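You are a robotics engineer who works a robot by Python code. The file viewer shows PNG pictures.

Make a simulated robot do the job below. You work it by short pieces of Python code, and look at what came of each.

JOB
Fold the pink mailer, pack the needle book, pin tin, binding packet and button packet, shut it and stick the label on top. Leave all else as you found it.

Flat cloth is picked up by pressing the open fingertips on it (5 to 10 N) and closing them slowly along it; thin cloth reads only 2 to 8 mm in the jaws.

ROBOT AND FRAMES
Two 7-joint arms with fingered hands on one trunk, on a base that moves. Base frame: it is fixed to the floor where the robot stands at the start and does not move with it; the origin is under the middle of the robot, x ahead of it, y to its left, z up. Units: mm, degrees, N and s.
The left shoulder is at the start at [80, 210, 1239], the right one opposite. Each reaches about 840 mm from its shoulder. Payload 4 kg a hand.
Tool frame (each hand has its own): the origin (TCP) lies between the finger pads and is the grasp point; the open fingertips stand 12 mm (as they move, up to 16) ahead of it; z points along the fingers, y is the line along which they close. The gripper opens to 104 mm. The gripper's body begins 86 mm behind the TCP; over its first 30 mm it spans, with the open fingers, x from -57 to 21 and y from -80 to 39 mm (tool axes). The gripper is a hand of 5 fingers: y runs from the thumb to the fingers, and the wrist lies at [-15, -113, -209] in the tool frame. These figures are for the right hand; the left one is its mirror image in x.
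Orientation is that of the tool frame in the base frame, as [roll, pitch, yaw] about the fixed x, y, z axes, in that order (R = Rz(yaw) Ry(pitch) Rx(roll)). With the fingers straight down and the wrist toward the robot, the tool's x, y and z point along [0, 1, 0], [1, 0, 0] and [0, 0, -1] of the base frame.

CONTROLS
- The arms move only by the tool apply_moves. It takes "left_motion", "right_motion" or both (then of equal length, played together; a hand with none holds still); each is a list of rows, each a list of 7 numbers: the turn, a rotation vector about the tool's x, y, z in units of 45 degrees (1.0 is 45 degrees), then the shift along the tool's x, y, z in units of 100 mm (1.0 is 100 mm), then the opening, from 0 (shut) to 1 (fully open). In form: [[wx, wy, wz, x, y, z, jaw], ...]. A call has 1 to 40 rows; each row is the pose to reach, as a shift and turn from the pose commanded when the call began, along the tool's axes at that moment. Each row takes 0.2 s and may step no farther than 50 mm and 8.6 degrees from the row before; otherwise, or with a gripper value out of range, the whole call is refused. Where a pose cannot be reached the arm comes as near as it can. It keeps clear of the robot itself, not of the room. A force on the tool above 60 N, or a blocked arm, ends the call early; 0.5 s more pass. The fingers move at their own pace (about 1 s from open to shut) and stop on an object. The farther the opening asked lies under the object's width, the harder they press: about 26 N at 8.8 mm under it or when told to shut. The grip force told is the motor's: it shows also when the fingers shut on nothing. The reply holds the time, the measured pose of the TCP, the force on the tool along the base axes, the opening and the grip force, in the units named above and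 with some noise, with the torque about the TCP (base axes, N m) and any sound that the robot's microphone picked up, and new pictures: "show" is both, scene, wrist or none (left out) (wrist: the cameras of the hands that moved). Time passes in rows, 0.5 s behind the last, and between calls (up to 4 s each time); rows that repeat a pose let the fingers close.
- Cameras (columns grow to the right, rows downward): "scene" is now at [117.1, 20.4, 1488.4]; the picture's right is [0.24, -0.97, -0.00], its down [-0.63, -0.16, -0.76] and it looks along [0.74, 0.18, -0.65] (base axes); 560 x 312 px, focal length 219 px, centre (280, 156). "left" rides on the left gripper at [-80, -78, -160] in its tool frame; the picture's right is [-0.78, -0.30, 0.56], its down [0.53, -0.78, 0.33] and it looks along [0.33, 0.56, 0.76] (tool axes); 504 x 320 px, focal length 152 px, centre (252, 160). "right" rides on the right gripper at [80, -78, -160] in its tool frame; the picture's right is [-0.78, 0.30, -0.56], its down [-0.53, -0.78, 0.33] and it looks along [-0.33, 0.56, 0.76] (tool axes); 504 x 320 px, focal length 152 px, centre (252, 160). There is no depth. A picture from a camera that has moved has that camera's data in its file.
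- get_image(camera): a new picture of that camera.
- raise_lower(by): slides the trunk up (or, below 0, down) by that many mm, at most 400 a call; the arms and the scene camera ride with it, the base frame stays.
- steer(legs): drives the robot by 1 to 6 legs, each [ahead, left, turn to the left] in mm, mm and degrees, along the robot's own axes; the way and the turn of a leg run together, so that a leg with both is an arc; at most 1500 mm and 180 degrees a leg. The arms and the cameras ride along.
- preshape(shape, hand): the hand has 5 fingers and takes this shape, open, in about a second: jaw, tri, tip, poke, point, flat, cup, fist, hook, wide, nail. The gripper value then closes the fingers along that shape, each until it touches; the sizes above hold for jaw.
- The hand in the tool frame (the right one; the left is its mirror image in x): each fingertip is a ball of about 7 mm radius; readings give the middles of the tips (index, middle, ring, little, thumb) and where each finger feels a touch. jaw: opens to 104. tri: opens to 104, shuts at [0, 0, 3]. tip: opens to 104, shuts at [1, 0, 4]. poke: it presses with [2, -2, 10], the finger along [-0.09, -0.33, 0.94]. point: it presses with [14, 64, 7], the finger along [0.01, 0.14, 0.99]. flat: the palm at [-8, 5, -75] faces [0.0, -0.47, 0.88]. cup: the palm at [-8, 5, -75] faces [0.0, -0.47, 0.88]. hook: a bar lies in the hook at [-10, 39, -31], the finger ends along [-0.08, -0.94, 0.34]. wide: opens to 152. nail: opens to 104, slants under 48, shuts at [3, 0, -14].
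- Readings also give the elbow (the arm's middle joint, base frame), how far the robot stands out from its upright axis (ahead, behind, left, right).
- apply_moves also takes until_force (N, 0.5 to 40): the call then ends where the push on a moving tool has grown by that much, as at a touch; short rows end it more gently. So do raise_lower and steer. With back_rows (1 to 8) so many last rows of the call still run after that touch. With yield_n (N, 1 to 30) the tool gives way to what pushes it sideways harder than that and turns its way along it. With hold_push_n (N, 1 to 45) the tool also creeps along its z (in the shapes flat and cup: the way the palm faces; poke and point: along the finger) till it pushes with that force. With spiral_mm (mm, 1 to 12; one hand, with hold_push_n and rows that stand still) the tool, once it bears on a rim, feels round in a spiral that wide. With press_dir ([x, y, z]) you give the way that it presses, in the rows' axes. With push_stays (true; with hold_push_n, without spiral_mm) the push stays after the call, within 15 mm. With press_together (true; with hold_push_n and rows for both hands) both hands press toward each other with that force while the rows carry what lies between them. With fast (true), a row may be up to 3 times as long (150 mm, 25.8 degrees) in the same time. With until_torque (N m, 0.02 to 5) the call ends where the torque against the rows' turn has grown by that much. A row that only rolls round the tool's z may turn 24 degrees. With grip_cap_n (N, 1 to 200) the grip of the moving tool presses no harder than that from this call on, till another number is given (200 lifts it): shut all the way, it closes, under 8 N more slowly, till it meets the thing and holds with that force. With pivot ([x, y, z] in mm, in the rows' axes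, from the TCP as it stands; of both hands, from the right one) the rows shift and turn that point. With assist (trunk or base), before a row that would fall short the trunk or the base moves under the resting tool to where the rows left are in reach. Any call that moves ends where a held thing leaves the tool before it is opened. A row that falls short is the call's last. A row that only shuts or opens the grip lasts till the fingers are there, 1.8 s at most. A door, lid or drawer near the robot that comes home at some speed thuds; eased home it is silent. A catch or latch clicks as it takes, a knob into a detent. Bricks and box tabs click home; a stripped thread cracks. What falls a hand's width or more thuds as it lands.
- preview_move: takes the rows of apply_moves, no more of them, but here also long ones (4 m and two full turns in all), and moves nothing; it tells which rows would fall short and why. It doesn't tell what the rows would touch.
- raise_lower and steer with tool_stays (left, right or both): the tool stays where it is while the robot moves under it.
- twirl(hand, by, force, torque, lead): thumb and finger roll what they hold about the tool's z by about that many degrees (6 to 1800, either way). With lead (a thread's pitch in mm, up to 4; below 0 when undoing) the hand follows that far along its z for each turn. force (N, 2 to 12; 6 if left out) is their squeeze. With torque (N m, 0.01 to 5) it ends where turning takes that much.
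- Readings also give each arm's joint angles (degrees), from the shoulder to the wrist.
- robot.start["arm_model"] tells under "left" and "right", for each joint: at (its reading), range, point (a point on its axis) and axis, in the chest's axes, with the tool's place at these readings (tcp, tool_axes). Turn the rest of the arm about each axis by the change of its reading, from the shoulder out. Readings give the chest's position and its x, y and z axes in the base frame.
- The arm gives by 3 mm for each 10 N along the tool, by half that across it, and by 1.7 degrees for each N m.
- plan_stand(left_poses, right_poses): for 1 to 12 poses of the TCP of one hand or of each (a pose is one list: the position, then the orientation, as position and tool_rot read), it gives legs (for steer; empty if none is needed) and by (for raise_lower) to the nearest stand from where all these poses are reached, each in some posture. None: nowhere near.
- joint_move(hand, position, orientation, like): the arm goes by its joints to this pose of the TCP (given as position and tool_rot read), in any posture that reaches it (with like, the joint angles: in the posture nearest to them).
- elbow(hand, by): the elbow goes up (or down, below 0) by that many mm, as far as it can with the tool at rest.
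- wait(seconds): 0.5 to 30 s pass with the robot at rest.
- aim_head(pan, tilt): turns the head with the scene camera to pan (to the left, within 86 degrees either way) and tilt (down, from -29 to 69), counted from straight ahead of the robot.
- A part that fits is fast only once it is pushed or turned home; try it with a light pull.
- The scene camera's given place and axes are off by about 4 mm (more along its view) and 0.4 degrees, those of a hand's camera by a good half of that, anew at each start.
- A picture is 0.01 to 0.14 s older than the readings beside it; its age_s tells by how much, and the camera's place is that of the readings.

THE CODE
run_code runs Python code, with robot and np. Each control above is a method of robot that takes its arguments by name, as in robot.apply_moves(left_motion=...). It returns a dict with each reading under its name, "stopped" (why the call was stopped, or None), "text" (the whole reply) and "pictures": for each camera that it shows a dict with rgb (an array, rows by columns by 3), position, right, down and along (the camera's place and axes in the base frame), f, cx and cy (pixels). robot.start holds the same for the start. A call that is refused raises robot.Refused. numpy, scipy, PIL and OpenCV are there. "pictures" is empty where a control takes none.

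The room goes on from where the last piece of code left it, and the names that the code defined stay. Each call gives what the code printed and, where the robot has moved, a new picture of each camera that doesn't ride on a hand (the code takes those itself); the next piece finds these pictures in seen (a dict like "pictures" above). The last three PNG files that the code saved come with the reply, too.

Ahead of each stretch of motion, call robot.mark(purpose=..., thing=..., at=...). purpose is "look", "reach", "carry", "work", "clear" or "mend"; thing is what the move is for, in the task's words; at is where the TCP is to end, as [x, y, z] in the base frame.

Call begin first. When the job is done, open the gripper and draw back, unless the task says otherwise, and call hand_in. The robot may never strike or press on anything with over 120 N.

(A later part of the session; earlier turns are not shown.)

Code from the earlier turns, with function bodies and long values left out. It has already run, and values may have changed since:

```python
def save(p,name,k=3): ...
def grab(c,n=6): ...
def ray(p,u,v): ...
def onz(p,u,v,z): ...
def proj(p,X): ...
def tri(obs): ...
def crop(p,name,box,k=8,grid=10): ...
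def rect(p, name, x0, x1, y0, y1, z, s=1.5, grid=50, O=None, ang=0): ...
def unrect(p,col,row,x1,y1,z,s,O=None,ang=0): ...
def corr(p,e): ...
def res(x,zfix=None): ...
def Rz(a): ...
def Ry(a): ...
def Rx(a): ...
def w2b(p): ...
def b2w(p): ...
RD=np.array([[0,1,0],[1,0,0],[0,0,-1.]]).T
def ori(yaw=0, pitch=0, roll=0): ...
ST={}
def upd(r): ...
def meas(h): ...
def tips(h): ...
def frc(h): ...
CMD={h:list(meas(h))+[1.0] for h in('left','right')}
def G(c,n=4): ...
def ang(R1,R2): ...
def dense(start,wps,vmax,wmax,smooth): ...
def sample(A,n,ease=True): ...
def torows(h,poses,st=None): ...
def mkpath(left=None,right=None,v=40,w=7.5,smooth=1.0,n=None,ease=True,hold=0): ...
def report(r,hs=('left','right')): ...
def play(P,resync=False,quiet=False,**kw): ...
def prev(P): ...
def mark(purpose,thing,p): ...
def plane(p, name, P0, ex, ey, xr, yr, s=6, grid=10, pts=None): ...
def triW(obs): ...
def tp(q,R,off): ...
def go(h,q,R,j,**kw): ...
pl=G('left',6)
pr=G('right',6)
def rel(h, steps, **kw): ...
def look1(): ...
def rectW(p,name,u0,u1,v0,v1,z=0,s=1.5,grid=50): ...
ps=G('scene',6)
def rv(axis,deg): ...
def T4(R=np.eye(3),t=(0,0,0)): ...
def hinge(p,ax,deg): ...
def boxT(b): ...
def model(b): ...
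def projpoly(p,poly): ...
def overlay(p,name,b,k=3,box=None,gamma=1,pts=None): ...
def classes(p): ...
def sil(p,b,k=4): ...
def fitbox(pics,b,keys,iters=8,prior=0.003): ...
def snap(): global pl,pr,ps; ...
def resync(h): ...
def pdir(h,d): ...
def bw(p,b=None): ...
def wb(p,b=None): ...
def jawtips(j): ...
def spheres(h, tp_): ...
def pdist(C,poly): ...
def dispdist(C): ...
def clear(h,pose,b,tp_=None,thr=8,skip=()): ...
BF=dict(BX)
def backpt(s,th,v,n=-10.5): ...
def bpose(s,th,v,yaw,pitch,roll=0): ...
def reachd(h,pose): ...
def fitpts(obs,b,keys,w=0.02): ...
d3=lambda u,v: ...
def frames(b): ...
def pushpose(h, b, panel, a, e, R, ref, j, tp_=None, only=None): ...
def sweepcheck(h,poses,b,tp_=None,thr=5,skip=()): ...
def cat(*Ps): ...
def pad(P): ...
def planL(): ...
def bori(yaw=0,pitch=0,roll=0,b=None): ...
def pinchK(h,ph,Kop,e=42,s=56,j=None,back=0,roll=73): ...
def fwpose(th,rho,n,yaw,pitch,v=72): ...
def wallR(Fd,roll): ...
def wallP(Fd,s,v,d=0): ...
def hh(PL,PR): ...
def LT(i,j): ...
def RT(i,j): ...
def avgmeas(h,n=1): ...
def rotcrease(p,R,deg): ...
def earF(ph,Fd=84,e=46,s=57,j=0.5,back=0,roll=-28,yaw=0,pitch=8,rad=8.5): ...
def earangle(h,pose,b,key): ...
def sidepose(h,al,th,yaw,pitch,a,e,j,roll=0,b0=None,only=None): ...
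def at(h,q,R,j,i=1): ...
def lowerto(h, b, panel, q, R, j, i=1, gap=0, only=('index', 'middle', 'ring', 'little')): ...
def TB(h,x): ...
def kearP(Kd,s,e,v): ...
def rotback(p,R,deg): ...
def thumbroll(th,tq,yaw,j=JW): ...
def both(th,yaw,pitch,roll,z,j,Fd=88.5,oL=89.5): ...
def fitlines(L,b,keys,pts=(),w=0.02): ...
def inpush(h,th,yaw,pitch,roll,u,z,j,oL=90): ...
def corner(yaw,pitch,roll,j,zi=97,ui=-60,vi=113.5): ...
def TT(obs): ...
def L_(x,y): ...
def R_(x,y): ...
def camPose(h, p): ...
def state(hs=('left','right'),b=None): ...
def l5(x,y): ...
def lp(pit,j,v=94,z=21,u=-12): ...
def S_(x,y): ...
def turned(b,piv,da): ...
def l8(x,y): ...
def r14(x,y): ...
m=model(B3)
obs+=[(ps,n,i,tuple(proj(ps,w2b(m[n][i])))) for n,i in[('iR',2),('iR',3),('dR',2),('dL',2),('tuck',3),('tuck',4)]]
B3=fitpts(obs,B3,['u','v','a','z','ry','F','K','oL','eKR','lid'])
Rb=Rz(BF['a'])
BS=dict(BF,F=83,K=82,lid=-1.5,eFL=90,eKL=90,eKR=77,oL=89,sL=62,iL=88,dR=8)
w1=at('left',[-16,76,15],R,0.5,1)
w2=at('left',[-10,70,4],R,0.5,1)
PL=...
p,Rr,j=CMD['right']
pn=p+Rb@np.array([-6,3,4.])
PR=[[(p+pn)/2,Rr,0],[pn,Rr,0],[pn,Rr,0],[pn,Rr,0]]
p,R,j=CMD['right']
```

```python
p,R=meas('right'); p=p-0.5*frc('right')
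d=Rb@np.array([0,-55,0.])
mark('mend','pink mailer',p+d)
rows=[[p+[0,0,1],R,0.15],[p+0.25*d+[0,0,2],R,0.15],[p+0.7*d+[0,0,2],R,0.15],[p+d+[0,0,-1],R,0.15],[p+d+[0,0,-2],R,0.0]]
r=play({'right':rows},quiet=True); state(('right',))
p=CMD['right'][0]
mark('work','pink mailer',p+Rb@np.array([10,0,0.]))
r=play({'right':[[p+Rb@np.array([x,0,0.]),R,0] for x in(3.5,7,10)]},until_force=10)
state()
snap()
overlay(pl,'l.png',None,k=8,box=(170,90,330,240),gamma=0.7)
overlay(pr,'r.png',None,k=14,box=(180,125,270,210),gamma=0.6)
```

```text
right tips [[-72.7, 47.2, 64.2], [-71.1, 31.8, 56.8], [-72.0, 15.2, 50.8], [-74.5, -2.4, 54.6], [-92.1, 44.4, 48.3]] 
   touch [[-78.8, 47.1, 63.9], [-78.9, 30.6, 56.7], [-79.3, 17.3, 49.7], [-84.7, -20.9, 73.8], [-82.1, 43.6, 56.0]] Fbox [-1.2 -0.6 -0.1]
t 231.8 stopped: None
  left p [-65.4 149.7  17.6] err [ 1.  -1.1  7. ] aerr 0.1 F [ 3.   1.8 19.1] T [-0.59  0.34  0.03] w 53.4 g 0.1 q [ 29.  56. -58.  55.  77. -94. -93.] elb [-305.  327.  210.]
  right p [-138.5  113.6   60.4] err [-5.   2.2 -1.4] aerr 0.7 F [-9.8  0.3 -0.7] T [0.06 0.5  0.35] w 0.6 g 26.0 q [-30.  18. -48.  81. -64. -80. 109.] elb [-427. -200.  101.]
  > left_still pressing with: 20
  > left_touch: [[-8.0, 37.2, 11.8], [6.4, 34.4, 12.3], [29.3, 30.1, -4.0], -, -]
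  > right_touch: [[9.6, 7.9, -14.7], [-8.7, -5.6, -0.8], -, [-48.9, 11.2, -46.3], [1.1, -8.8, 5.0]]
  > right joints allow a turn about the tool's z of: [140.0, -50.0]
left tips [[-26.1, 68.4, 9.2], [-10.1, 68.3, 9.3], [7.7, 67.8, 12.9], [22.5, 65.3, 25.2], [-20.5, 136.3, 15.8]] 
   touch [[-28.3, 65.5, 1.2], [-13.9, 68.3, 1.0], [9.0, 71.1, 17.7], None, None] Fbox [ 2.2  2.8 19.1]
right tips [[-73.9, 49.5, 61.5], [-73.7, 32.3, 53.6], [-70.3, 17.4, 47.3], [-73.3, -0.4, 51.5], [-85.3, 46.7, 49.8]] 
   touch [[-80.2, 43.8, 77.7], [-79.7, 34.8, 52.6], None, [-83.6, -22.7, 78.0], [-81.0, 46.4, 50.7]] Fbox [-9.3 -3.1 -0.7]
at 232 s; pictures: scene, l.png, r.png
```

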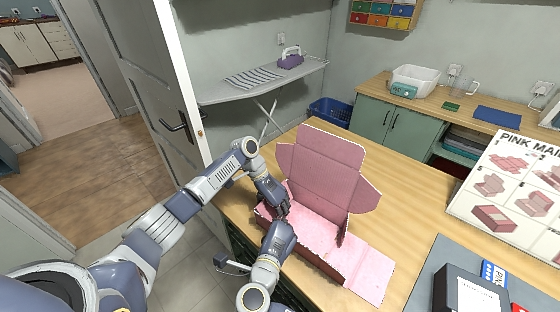

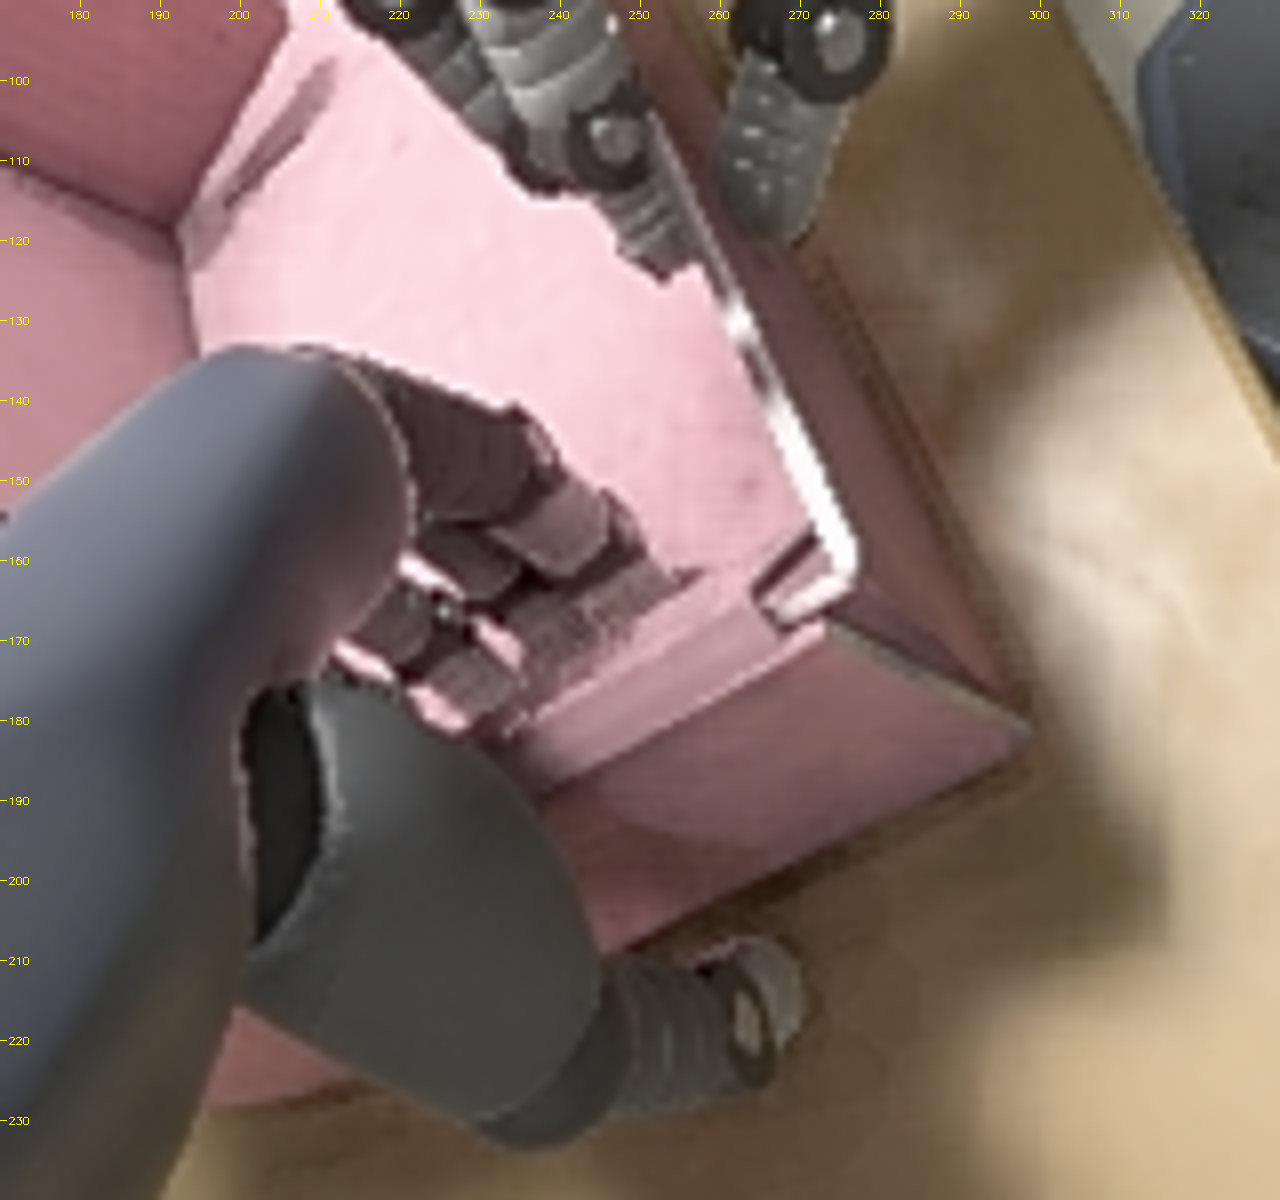

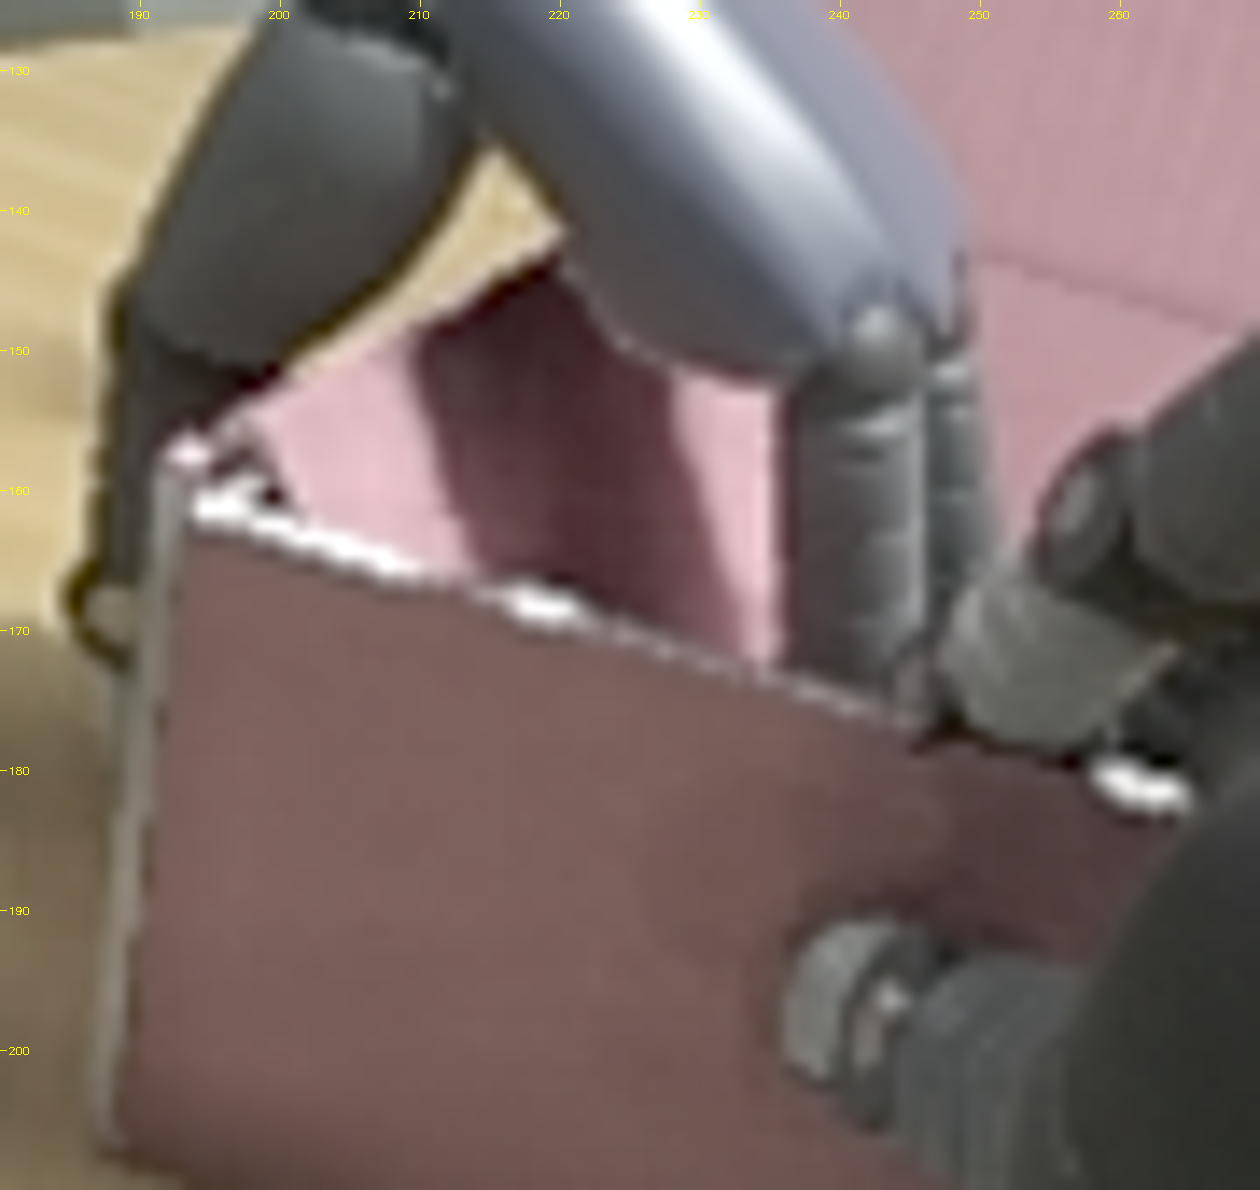

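```python
Lend=lp(0,0.0,106,20,-14); Lmid=lp(-6,0.45,98,20,-14)
for vv,pit,roll in[(-10,3,18),(-25,3,18),(-25,8,20),(-35,3,22)]:
    R=bori(0,0,0)@np.eye(3); R=Rz(BF['a'])@Ry(-pit)@Rx(roll)@RD
    x=[bw([-78,vv,50],BF),R,0.15]
    print(vv,pit,roll,TB('right',x).round().tolist(),clear('right',x,dict(BS,F=87),thr=3)); hh([CMD['left'],Lmid,Lend],[x]*3)
    prev({'right':[x]})
```

```text
-10 3 18 [[-63.0, -3.0, 49.0], [-63.0, -19.0, 44.0], [-62.0, -36.0, 42.0], [-61.0, -54.0, 50.0], [-93.0, -9.0, 46.0]] {}
hand to hand (53, 0, 'index', 'indextip')
1 rows: every row is in reach
right fingertips at the last pose, as now bent (base frame): [[607.0, 409.0, 901.0], [611.0, 392.0, 897.0], [618.0, 377.0, 893.0], [625.0, 361.0, 900.0], [594.0, 398.0, 898.0]]
-25 3 18 [[-63.0, -18.0, 49.0], [-63.0, -34.0, 44.0], [-62.0, -51.0, 42.0], [-61.0, -69.0, 50.0], [-93.0, -24.0, 46.0]] {}
hand to hand (67, 0, 'index', 'indextip')
1 rows: every row is in reach
right fingertips at the last pose, as now bent (base frame): [[613.0, 395.0, 901.0], [617.0, 378.0, 897.0], [623.0, 363.0, 893.0], [631.0, 347.0, 900.0], [600.0, 384.0, 898.0]]
-25 8 20 [[-63.0, -18.0, 50.0], [-62.0, -34.0, 45.0], [-61.0, -51.0, 43.0], [-61.0, -69.0, 50.0], [-93.0, -24.0, 45.0]] {}
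hand to hand (67, 0, 'index', 'indextip')
1 rows: every row is in reach
right fingertips at the last pose, as now bent (base frame): [[613.0, 395.0, 901.0], [617.0, 378.0, 896.0], [624.0, 363.0, 892.0], [631.0, 348.0, 898.0], [600.0, 384.0, 897.0]]
-35 3 22 [[-63.0, -28.0, 49.0], [-63.0, -44.0, 43.0], [-62.0, -60.0, 41.0], [-61.0, -79.0, 47.0], [-93.0, -34.0, 47.0]] {}
hand to hand (76, 0, 'index', 'indextip')
1 rows: every row is in reach
right fingertips at the last pose, as now bent (base frame): [[616.0, 386.0, 901.0], [620.0, 369.0, 896.0], [627.0, 354.0, 891.0], [635.0, 338.0, 897.0], [604.0, 375.0, 898.0]]
at 232 s; pictures: scene
```

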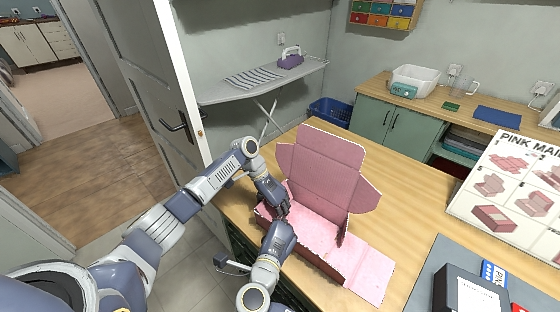

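```python
p,R=meas('right'); CMD['right']=[p-0.5*frc('right'),R,0.0]
Rn=Rz(BF['a'])@Ry(-1)@Rx(16)@RD
w1=[bw([-82,40,57],BF),R,0.2]; w2=[bw([-80.5,12,51],BF),Rn,0.2]
P=mkpath(right=[w1,w2],v=20,w=8,smooth=0.5); P['right']+=[[w2[0],Rn,0.0]]
sweepcheck('right',P['right'],dict(BS,F=85),thr=2); hh([CMD['left']]*len(P['right']),P['right']); prev(P)
mark('mend','pink mailer',bw([-76.5,12,45],BF))
r=play(P,quiet=True); state(('right',))
p=CMD['right'][0]
r=play({'right':[[p+Rb@np.array(d),Rn,0] for d in([2.5,0,0.],[4.5,0,-5.],[5,0,-10.])]}); state()
snap()
overlay(pl,'l.png',None,k=8,box=(170,90,330,240),gamma=0.7)
overlay(pr,'r.png',None,k=3,gamma=0.7)
```

```text
right 8 rows; near: {'thumbtip>front': (-4, 0), 'indextip>front': (-1, 7), 'middletip>front': (-1, 7), 'ringtip>front': (0, 7)}
hand to hand (23, 0, 'index', 'indextip')
8 rows: every row is in reach
right fingertips at the last pose, as now bent (base frame): [[598.0, 427.0, 902.0], [602.0, 410.0, 899.0], [608.0, 394.0, 895.0], [616.0, 379.0, 902.0], [585.0, 416.0, 900.0]]
right tips [[-77.7, 16.6, 49.0], [-76.5, 1.5, 45.6], [-78.3, -15.8, 42.0], [-78.4, -34.5, 50.1], [-89.9, 10.8, 48.6]] 
   touch [[-81.8, 16.7, 48.9], [-82.3, 1.5, 45.3], [-82.9, -15.9, 42.2], None, [-84.9, 11.4, 49.5]] Fbox [0.6 2.5 0. ]
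t 236.6 stopped: None
  left p [-64.9 148.7  17.8] err [ 1.5 -2.1  7.2] aerr 0.4 F [ 2.9  0.8 20. ] T [-0.56  0.38  0.07] w 53.1 g 0.0 q [ 29.  56. -58.  56.  77. -94. -93.] elb [-304.  325.  210.]
  right p [-147.7   82.4   51.8] err [ 0.5 -2.3  9.3] aerr 1.7 F [-1.2  0.5 15.1] T [-0.02  0.08  0.15] w 0.3 g 26.5 q [-27.  25. -33.  93. -23. -91.  81.] elb [-402. -188.  108.]
  > left_still pressing with: 20
  > left_touch: [[-9.9, 36.3, 10.7], [7.2, 33.9, 12.5], [27.8, 30.1, -3.9], -, -]
  > right_touch: [[6.0, -2.2, 3.6], [-9.4, -3.6, 2.0], [-26.8, -2.8, 0.7], -, [0.9, -5.0, 2.0]]
  > right joints allow a turn about the tool's z of: [140.0, -260.0]
left tips [[-25.5, 67.0, 9.1], [-8.0, 67.7, 9.7], [8.9, 66.7, 13.7], [23.5, 64.7, 25.4], [-19.8, 135.5, 16.0]] 
   touch [[-29.2, 65.5, 2.5], [-12.1, 68.0, 1.0], [8.4, 70.4, 17.8], None, None] Fbox [ 2.5  1.8 20. ]
right tips [[-72.1, 16.5, 48.2], [-72.3, 1.6, 44.8], [-73.9, -15.3, 41.0], [-72.6, -34.5, 49.0], [-84.0, 12.3, 48.3]] 
   touch [[-76.3, 16.8, 48.5], [-77.8, 1.7, 45.5], [-77.1, -15.4, 41.7], None, [-79.2, 11.5, 48.5]] Fbox [-1.3  0.1 15.1]
at 237 s; pictures: scene, l.png, r.png
```

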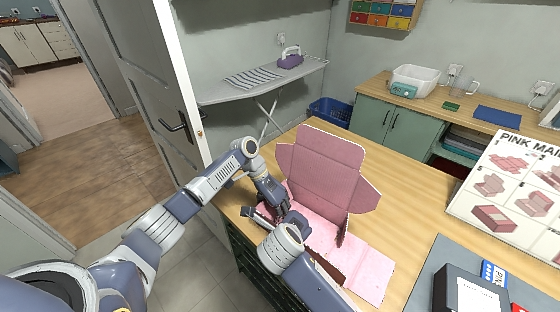

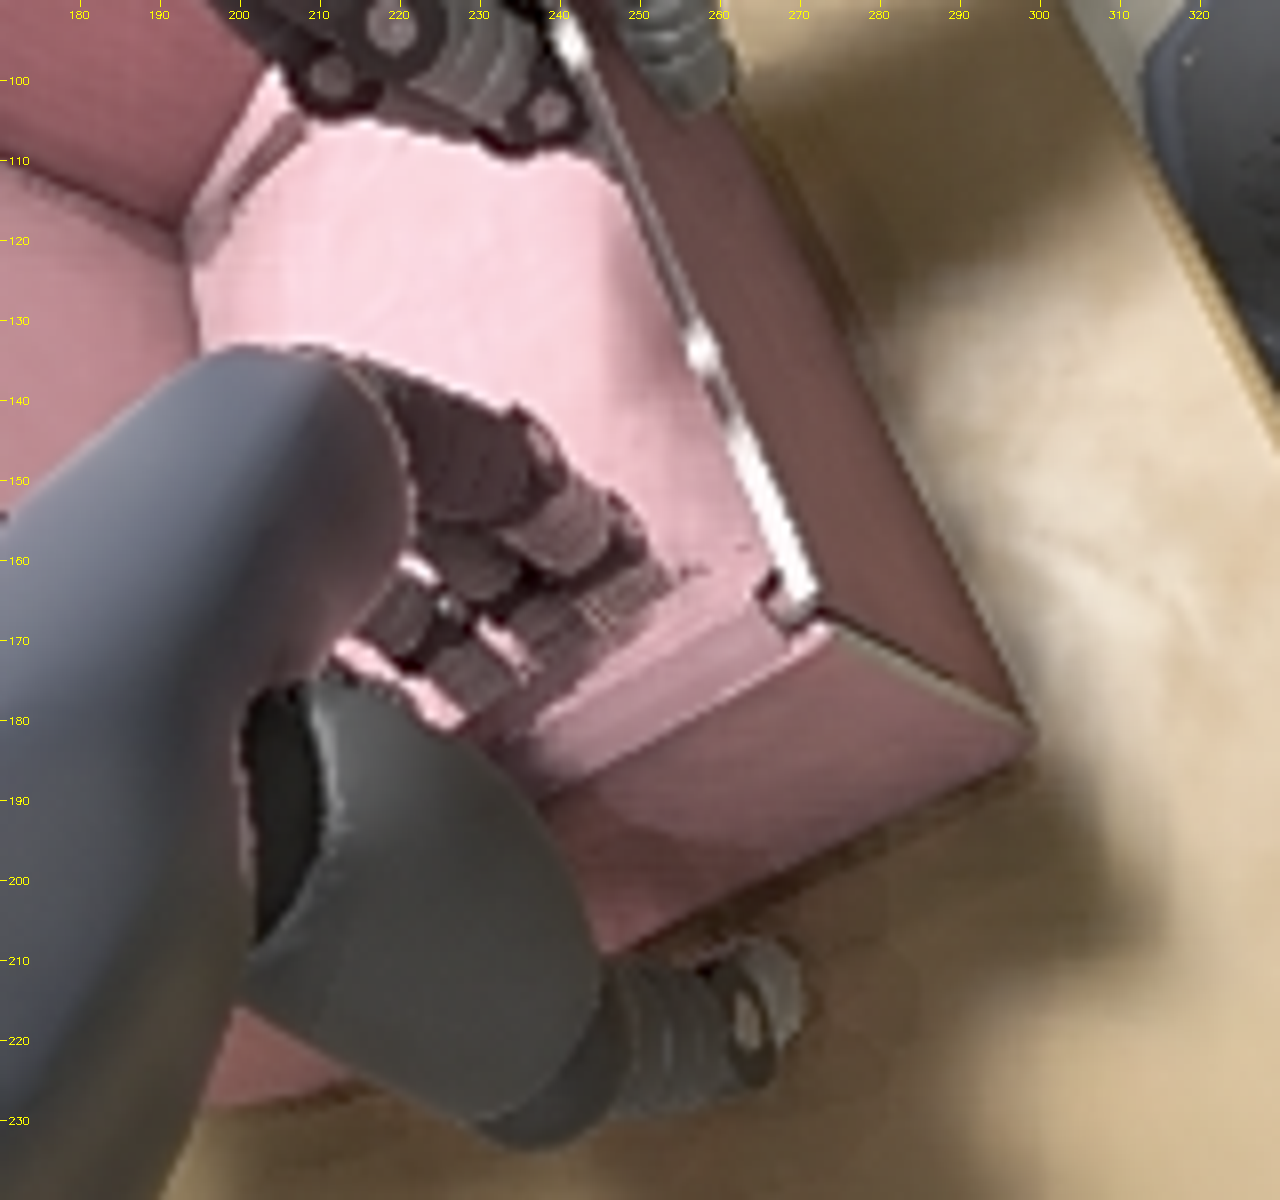

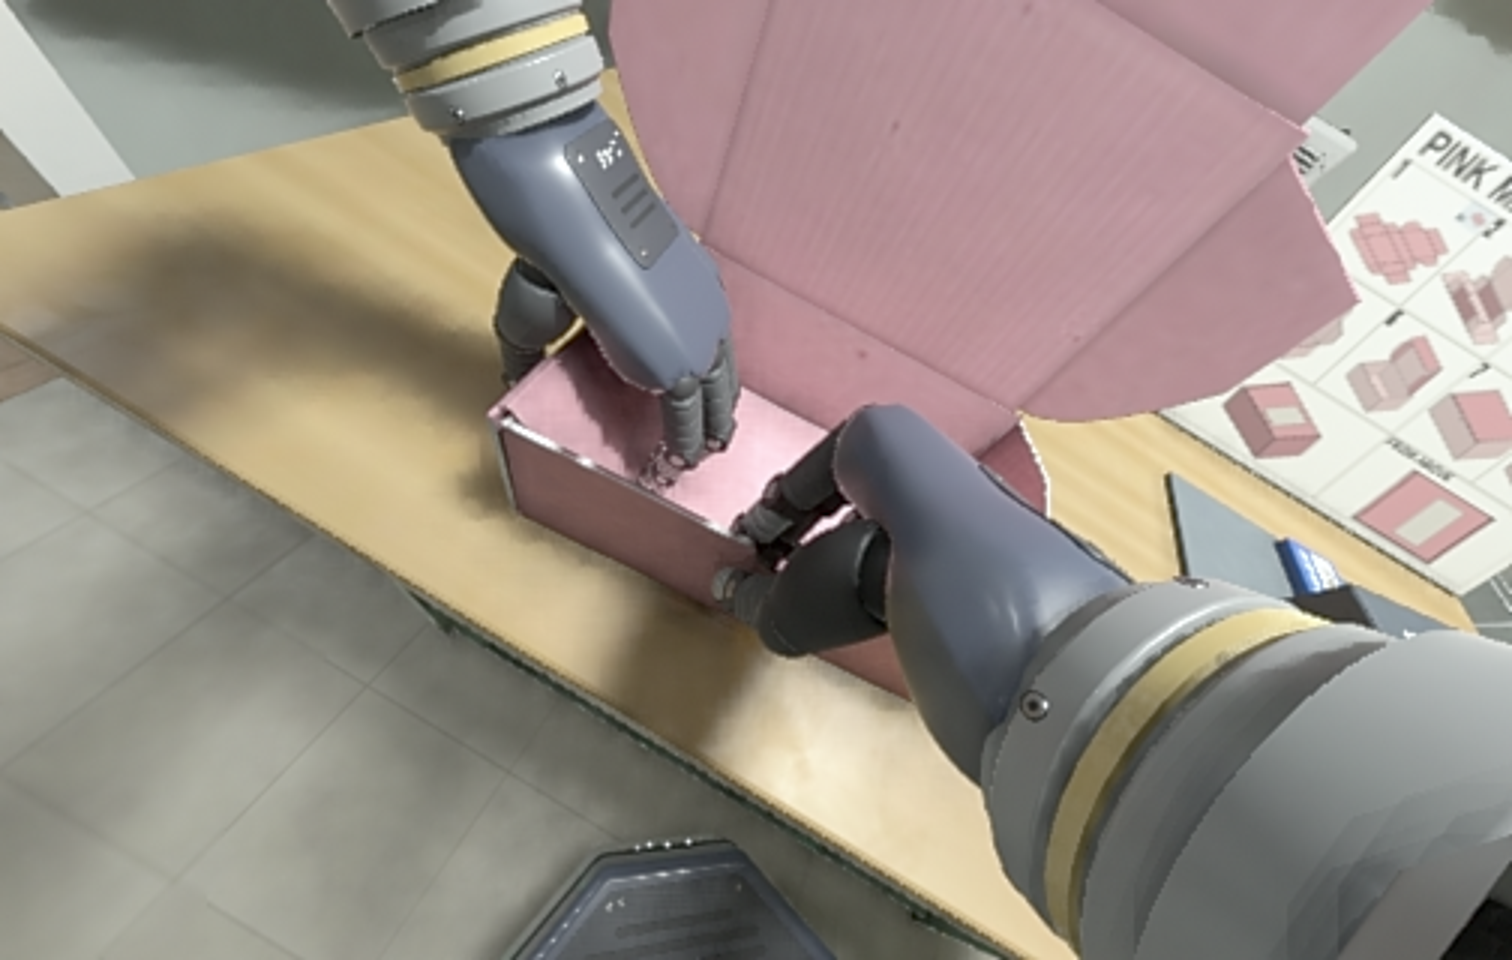

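```python
p,R=meas('left'); CMD['left']=[p-np.array([0,0,10.]),R,0.5]
wps=[at('left',[-9,71,17],R,0.5,1),at('left',[-4,86,19],bori(-90,-6),0.45,1),at('left',[0,102,19],bori(-90,-4),0.36,1)]
P=mkpath(left=wps,v=10,w=3,ease=False,smooth=0.5)
print(len(P['left']),TB('left',P['left'][-1]).round())
mark('work','pink mailer',wps[-1][0])
r=play(P); state(); print(ST['left_fingertips'])
snap()
overlay(pl,'l.png',None,k=8,box=(170,90,330,240),gamma=0.7)
overlay(pr,'r.png',None,k=10,box=(150,70,270,190),gamma=0.7)
```

```text
5 [[-17. 102.  19.]
 [  0. 102.  19.]
 [ 16. 101.  23.]
 [ 31. 100.  37.]
 [-11. 154.  24.]]
t 238.3 stopped: None
  left p [-53.9 169.5  25.1] err [-6.  -1.2 -1.2] aerr 1.8 F [-6.6 -8.3 -3.9] T [ 0.01  0.07 -0.19] w 53.9 g 6.5 q [ 28.  59. -57.  50.  78. -97. -96.] elb [-297.  327.  222.]
  right p [-147.3   83.1   51.8] err [ 0.8 -1.6  9.3] aerr 1.7 F [ 3.5  6.7 12.3] T [-0.03 -0.08  0.28] w 0.3 g 25.9 q [-27.  25. -33.  93. -23. -91.  81.] elb [-402. -188.  108.]
  > left_touch: [[-5.5, 35.9, 5.3], [12.1, 37.5, 6.2], [28.1, 36.6, 1.6], -, -]
  > right_touch: [[6.0, -2.8, 4.3], [-10.5, -2.1, 3.4], [-27.5, -2.6, 1.3], [-42.9, -3.8, -12.1], [0.8, -4.8, 1.7]]
  > left joints allow a turn about the tool's z of: [80.0, -190.0]
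left tips [[-23.3, 83.8, 16.2], [-6.1, 85.1, 14.5], [10.8, 83.1, 18.7], [26.6, 85.3, 31.4], [-17.3, 147.5, 24.4]] 
   touch [[-22.3, 89.0, 15.0], [-4.8, 87.2, 13.7], [11.3, 87.5, 18.1], None, None] Fbox [ -3.3 -10.1  -3.9]
right tips [[-72.0, 17.4, 48.2], [-71.5, 1.0, 45.0], [-72.7, -16.6, 42.0], [-73.9, -33.8, 49.2], [-83.9, 13.1, 48.3]] 
   touch [[-76.8, 17.9, 47.9], [-76.1, 1.8, 43.9], [-76.6, -15.0, 40.8], [-78.2, -33.7, 49.0], [-78.9, 12.1, 48.7]] Fbox [ 1.   7.5 12.3]
[[-6.4, 41.0, 3.7], [10.8, 39.6, 5.2], [27.6, 40.9, 0.6], [43.2, 37.3, -12.0], [-1.4, -23.3, 1.4]]
at 240 s; pictures: scene, l.png, r.png
```

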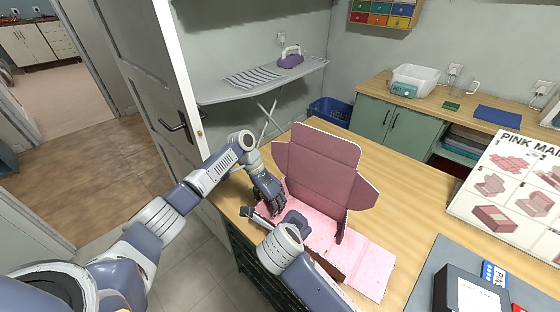

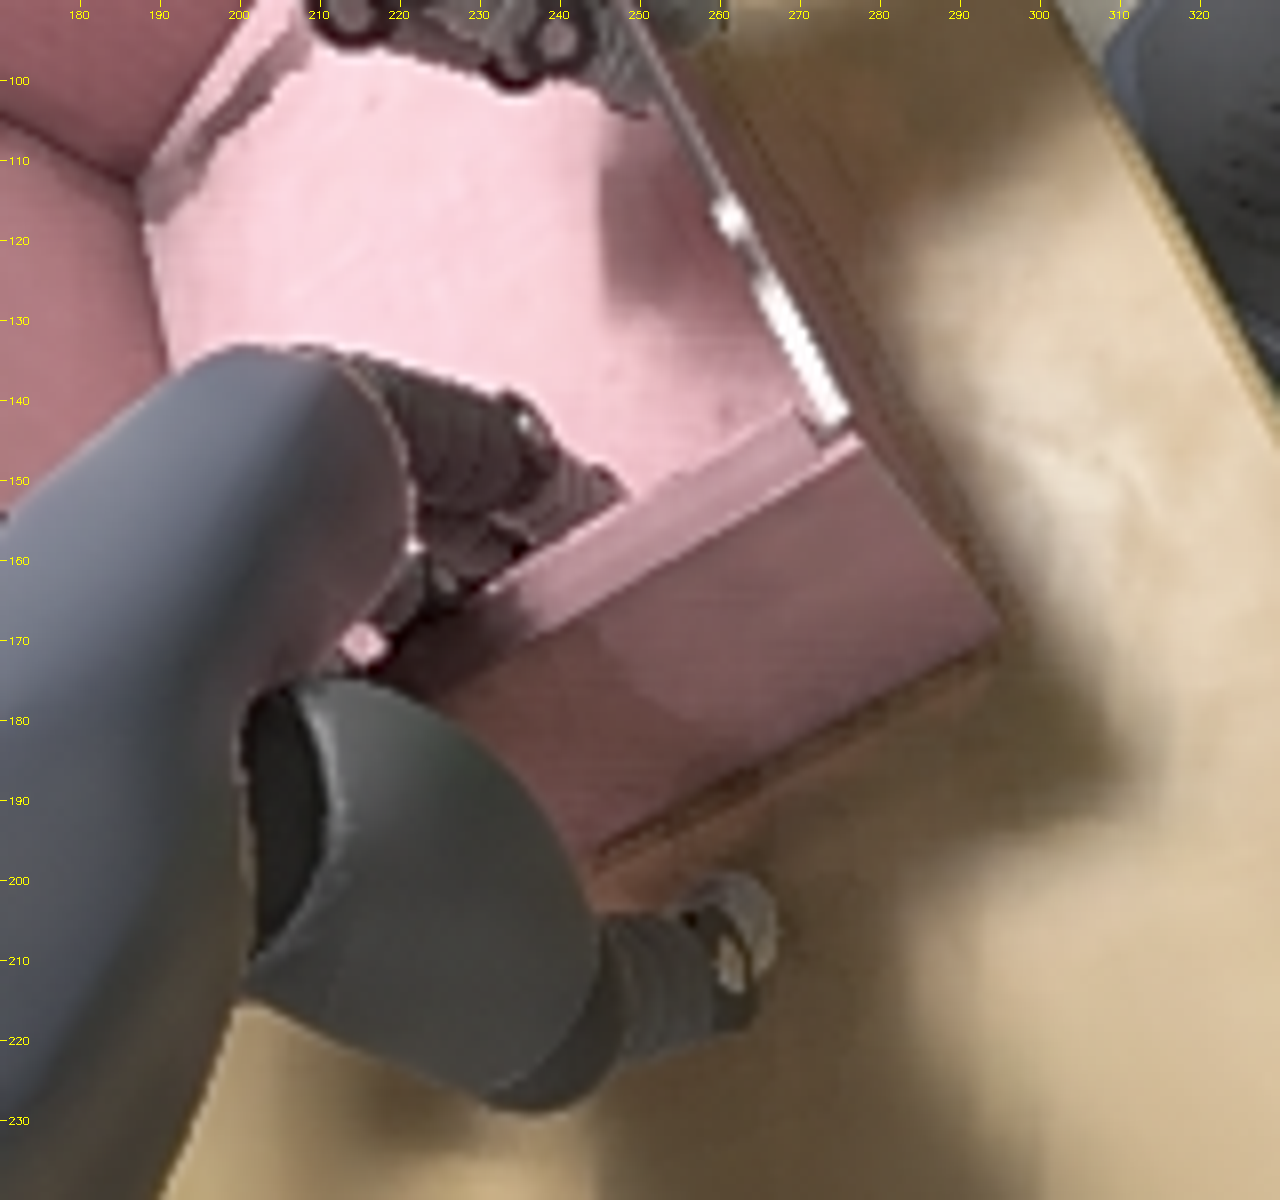

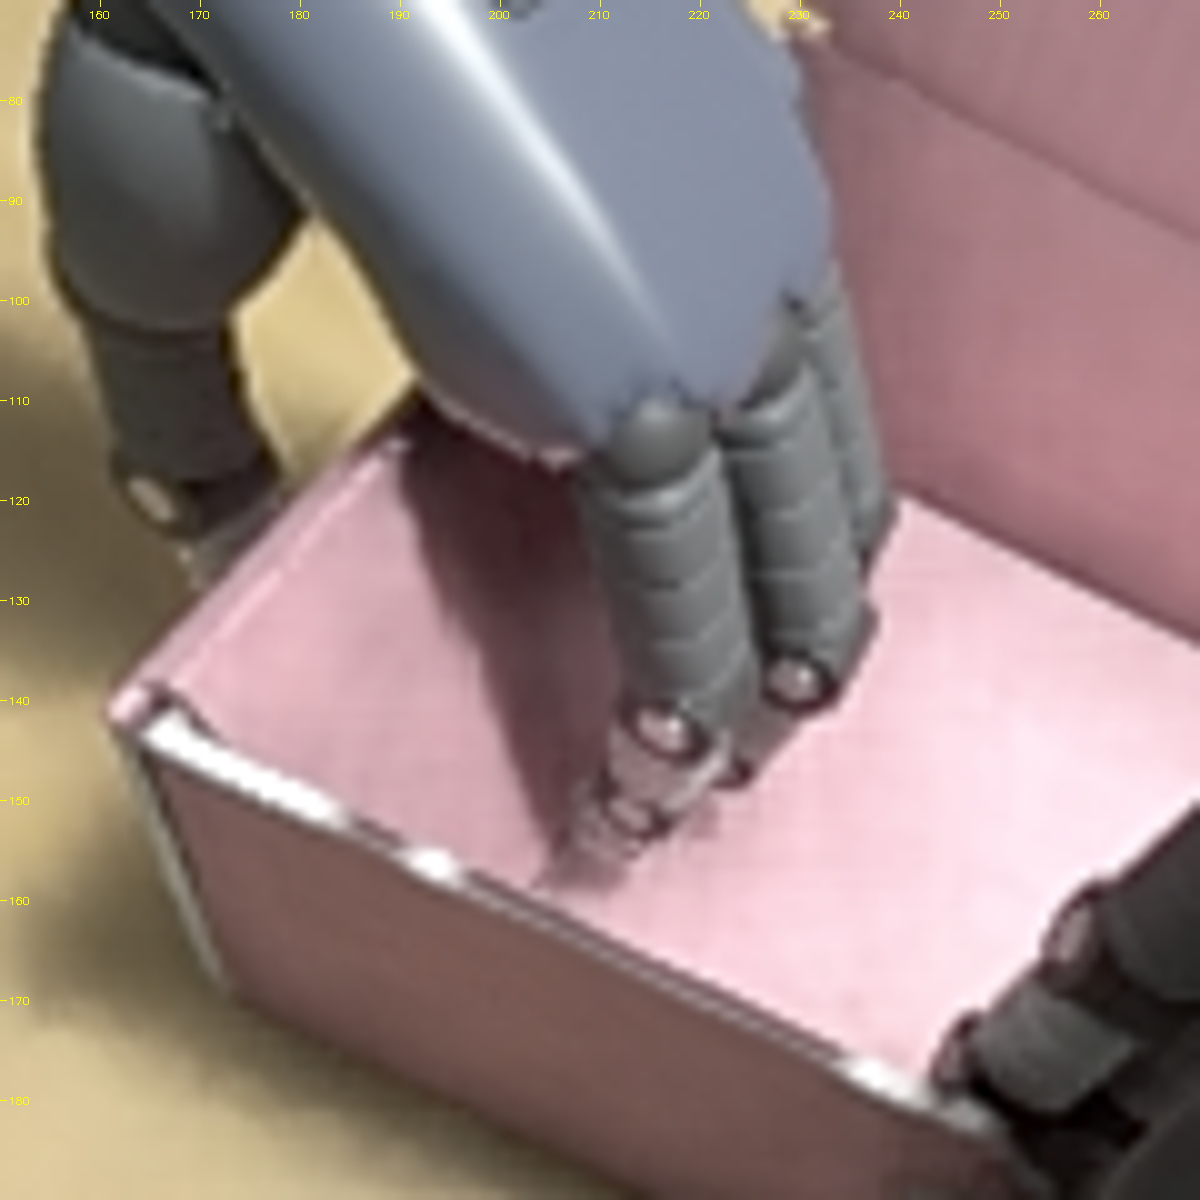

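```python
B3=fitbox([ps],dict(BS,F=90,sL=60,iL=100),['u','v','a','K'],6)
overlay(pr,'r.png',dict(B3,lid=-1.5),k=4,box=(150,0,460,250),gamma=0.7)
overlay(ps,'s.png',B3,k=6,box=(235,115,405,312),gamma=0.8)
def earK_R(K,ph,s,e,yawoff,pitch,roll,j):
    f=frames(dict(BF,K=K,eKR=ph))['eKR']; q=f[0]+s*f[1]+e*f[2]
    return [q,bori(ph+yawoff,pitch,roll),j]
for args in[(52,50,0,0,-25),(52,52,0,0,-35),(50,55,0,10,-30),(50,50,0,0,-45),(52,58,0,0,-15)]:
    x=earK_R(82,77,*args,0.3); x2=list(rotback(x[0],x[1],9))+[0.0]
    print(args,TB('right',x2).round().tolist(),clear('right',x,dict(BS,eKR=77),thr=12,skip=('eKR',)),clear('right',x2,dict(BS,K=91,eKR=77),thr=12,skip=('eKR',)),round(reachd('right',x)))
```

```text
{'u': -66.1, 'v': 47.7, 'a': -22.0, 'K': 87.9} rms 0.0813
(52, 50, 0, 0, -25) [[26.0, -118.0, 45.0], [40.0, -122.0, 54.0], [51.0, -123.0, 66.0], [57.0, -123.0, 85.0], [27.0, -134.0, 48.0]] {'littletip>back': 11, 'littletip>lid': 9, 'littletip>dR': 8} {'littletip>dR': 8} 332
(52, 52, 0, 0, -35) [[25.0, -119.0, 44.0], [37.0, -122.0, 56.0], [46.0, -123.0, 70.0], [49.0, -123.0, 89.0], [25.0, -134.0, 49.0]] {} {} 319
(50, 55, 0, 10, -30) [[21.0, -119.0, 43.0], [34.0, -122.0, 54.0], [44.0, -124.0, 67.0], [47.0, -126.0, 86.0], [23.0, -135.0, 45.0]] {} {} 314
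(50, 50, 0, 0, -45) [[28.0, -119.0, 42.0], [38.0, -121.0, 56.0], [44.0, -122.0, 71.0], [44.0, -121.0, 90.0], [28.0, -134.0, 47.0]] {} {} 319
(52, 58, 0, 0, -15) [[17.0, -120.0, 45.0], [32.0, -123.0, 52.0], [45.0, -126.0, 62.0], [54.0, -126.0, 79.0], [19.0, -136.0, 48.0]] {'littletip>back': 11, 'littletip>lid': 12, 'littletip>dR': 10} {} 343
at 240 s; pictures: r.png, s.png
```

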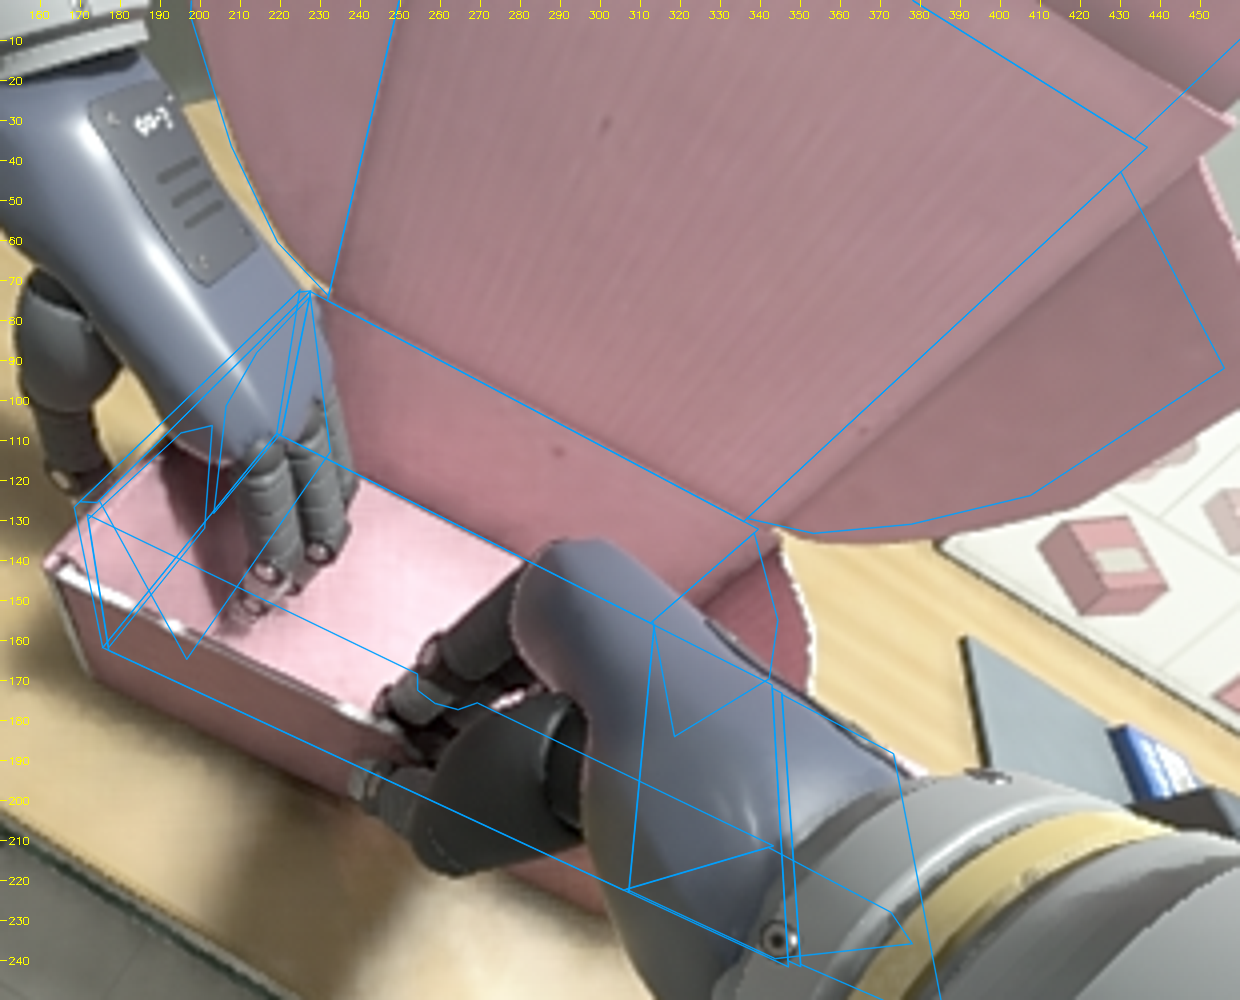

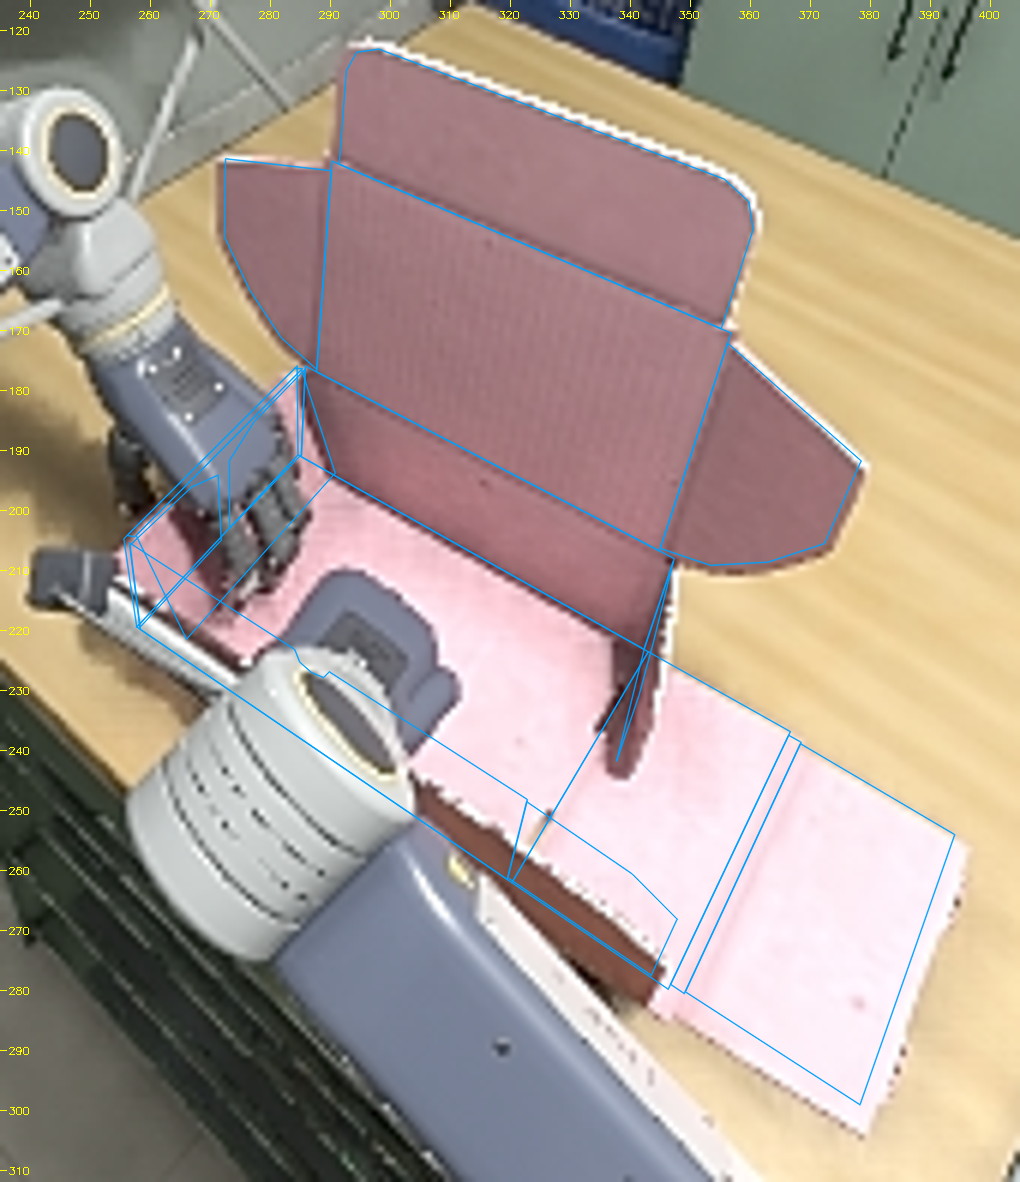

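```python
p,R=meas('left'); CMD['left']=[p-0.55*frc('left'),bori(-90,-4),0.36]
R=bori(-90,-6)
w1=at('left',[6,74,16],R,0.5,1); w2=at('left',[12,70,5],R,0.5,1)
mark('work','pink mailer',w2[0])
r=play({'left':[[(CMD['left'][0]+w1[0])/2,R,0.5],list(w1),list(w2)]},quiet=True)
r=play({'left':[CMD['left']]*2},hold_push_n=20,press_dir=pdir('left',[0,0,-1]),push_stays=True,quiet=True); state()
pre=earK_R(82,77,52,52,0,0,-30,0.4); pre=[pre[0]-pre[1][:,2]*52,pre[1],0.4]
p,R,j=CMD['right']
wps=[[p+[0,0,10],R,0.22],[bw([-77,0,102],BF),Rz(8)@R,0.3],[bw([-40,-95,112],BF),bori(55,0,-12),0.4],pre]
P=mkpath(right=wps,v=35,w=8,smooth=0.7)
sweepcheck('right',P['right'],dict(BS,F=87),thr=6); hh([CMD['left']]*len(P['right']),P['right']); prev(P)
```

```text
left tips [[-5.6, 72.0, 9.1], [11.6, 70.8, 8.1], [27.3, 68.1, 11.8], [42.0, 65.5, 23.7], [1.3, 136.9, 16.3]] 
   touch [[-9.5, 70.3, 1.1], [10.0, 72.2, 0.4], None, [42.9, 69.8, 20.5], None] Fbox [-6.2  2.9 18.1]
right tips [[-75.4, 16.1, 48.5], [-73.7, 1.6, 44.0], [-74.6, -16.5, 41.5], [-75.5, -33.7, 49.2], [-85.0, 12.0, 48.0]] 
   touch [[-78.6, 16.8, 47.7], [-78.6, 1.6, 43.9], [-78.8, -15.6, 40.1], [-80.4, -33.6, 49.2], [-81.6, 11.5, 48.1]] Fbox [ 0.7  6.2 12.6]
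right 14 rows; near: {'thumbtip>front': (0, 0)}
hand to hand (46, 0, 'index', 'index')
14 rows: every row is in reach
right fingertips at the last pose, as now bent (base frame): [[726.0, 329.0, 950.0], [739.0, 332.0, 959.0], [752.0, 333.0, 970.0], [759.0, 334.0, 988.0], [731.0, 319.0, 954.0]]
at 242 s; pictures: scene
```

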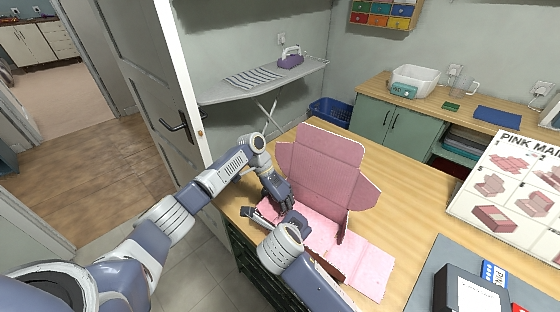

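```python
mark('reach','pink mailer',earK_R(82,77,52,52,0,0,-30,0.4)[0])
r=play(P); state()
snap()
overlay(pr,'r.png',dict(BS,F=85,eKR=77),k=4,box=(100,30,400,290),gamma=0.7)
overlay(pl,'l.png',dict(BS,F=85,eKR=77),k=5,box=(110,30,350,250),gamma=0.7)
overlay(ps,'s.png',dict(BS,F=85,eKR=77),k=6,box=(235,115,405,312),gamma=0.8)
```

```text
t 245.6 stopped: None
  left p [-45.5 143.7  18.7] err [-0.5  0.9  6.5] aerr 0.3 F [-2.8  5.3 21.1] T [-0.53  0.31 -0.19] w 52.8 g 0.0 q [ 24.  59. -57.  48.  76. -94. -95.] elb [-286.  309.  223.]
  right p [-119.8  -71.7  106.3] err [-4.8 -3.2  1.2] aerr 1.3 F [-0.6  0.   0.8] T [-0.01 -0.    0.01] w 41.3 g 0.1 q [ 12.  16. -41. 116.   3. -82. -32.] elb [-440. -256.   94.]
  > left_still pressing with: 20
  > left_touch: [[-9.7, 36.1, 10.9], [9.2, 31.3, 10.9], [31.7, 33.1, -6.3], [42.3, 30.4, -9.2], -]
  > right joints allow a turn about the tool's z of: [220.0, -210.0]
left tips [[-5.7, 69.7, 10.4], [11.5, 70.2, 10.4], [28.2, 69.3, 13.8], [42.4, 65.2, 25.6], [1.3, 137.4, 17.4]] 
   touch [[-9.5, 68.1, 2.5], [9.4, 72.7, 3.0], [32.0, 68.9, 19.8], [42.6, 71.2, 22.9], None] Fbox [-4.5  4.  21.1]
right tips [[8.3, -97.7, 99.1], [22.9, -101.0, 106.7], [34.6, -103.7, 119.4], [42.1, -103.9, 136.5], [-0.6, -153.1, 102.7]] 
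   touch [[2.1, -127.4, 98.8], [14.7, -130.6, 107.5], [28.6, -134.5, 117.6], [33.6, -137.0, 137.1], [4.5, -131.0, 103.1]] Fbox [-0.6 -0.2  0.8]
at 246 s; pictures: scene, r.png, l.png, s.png
```

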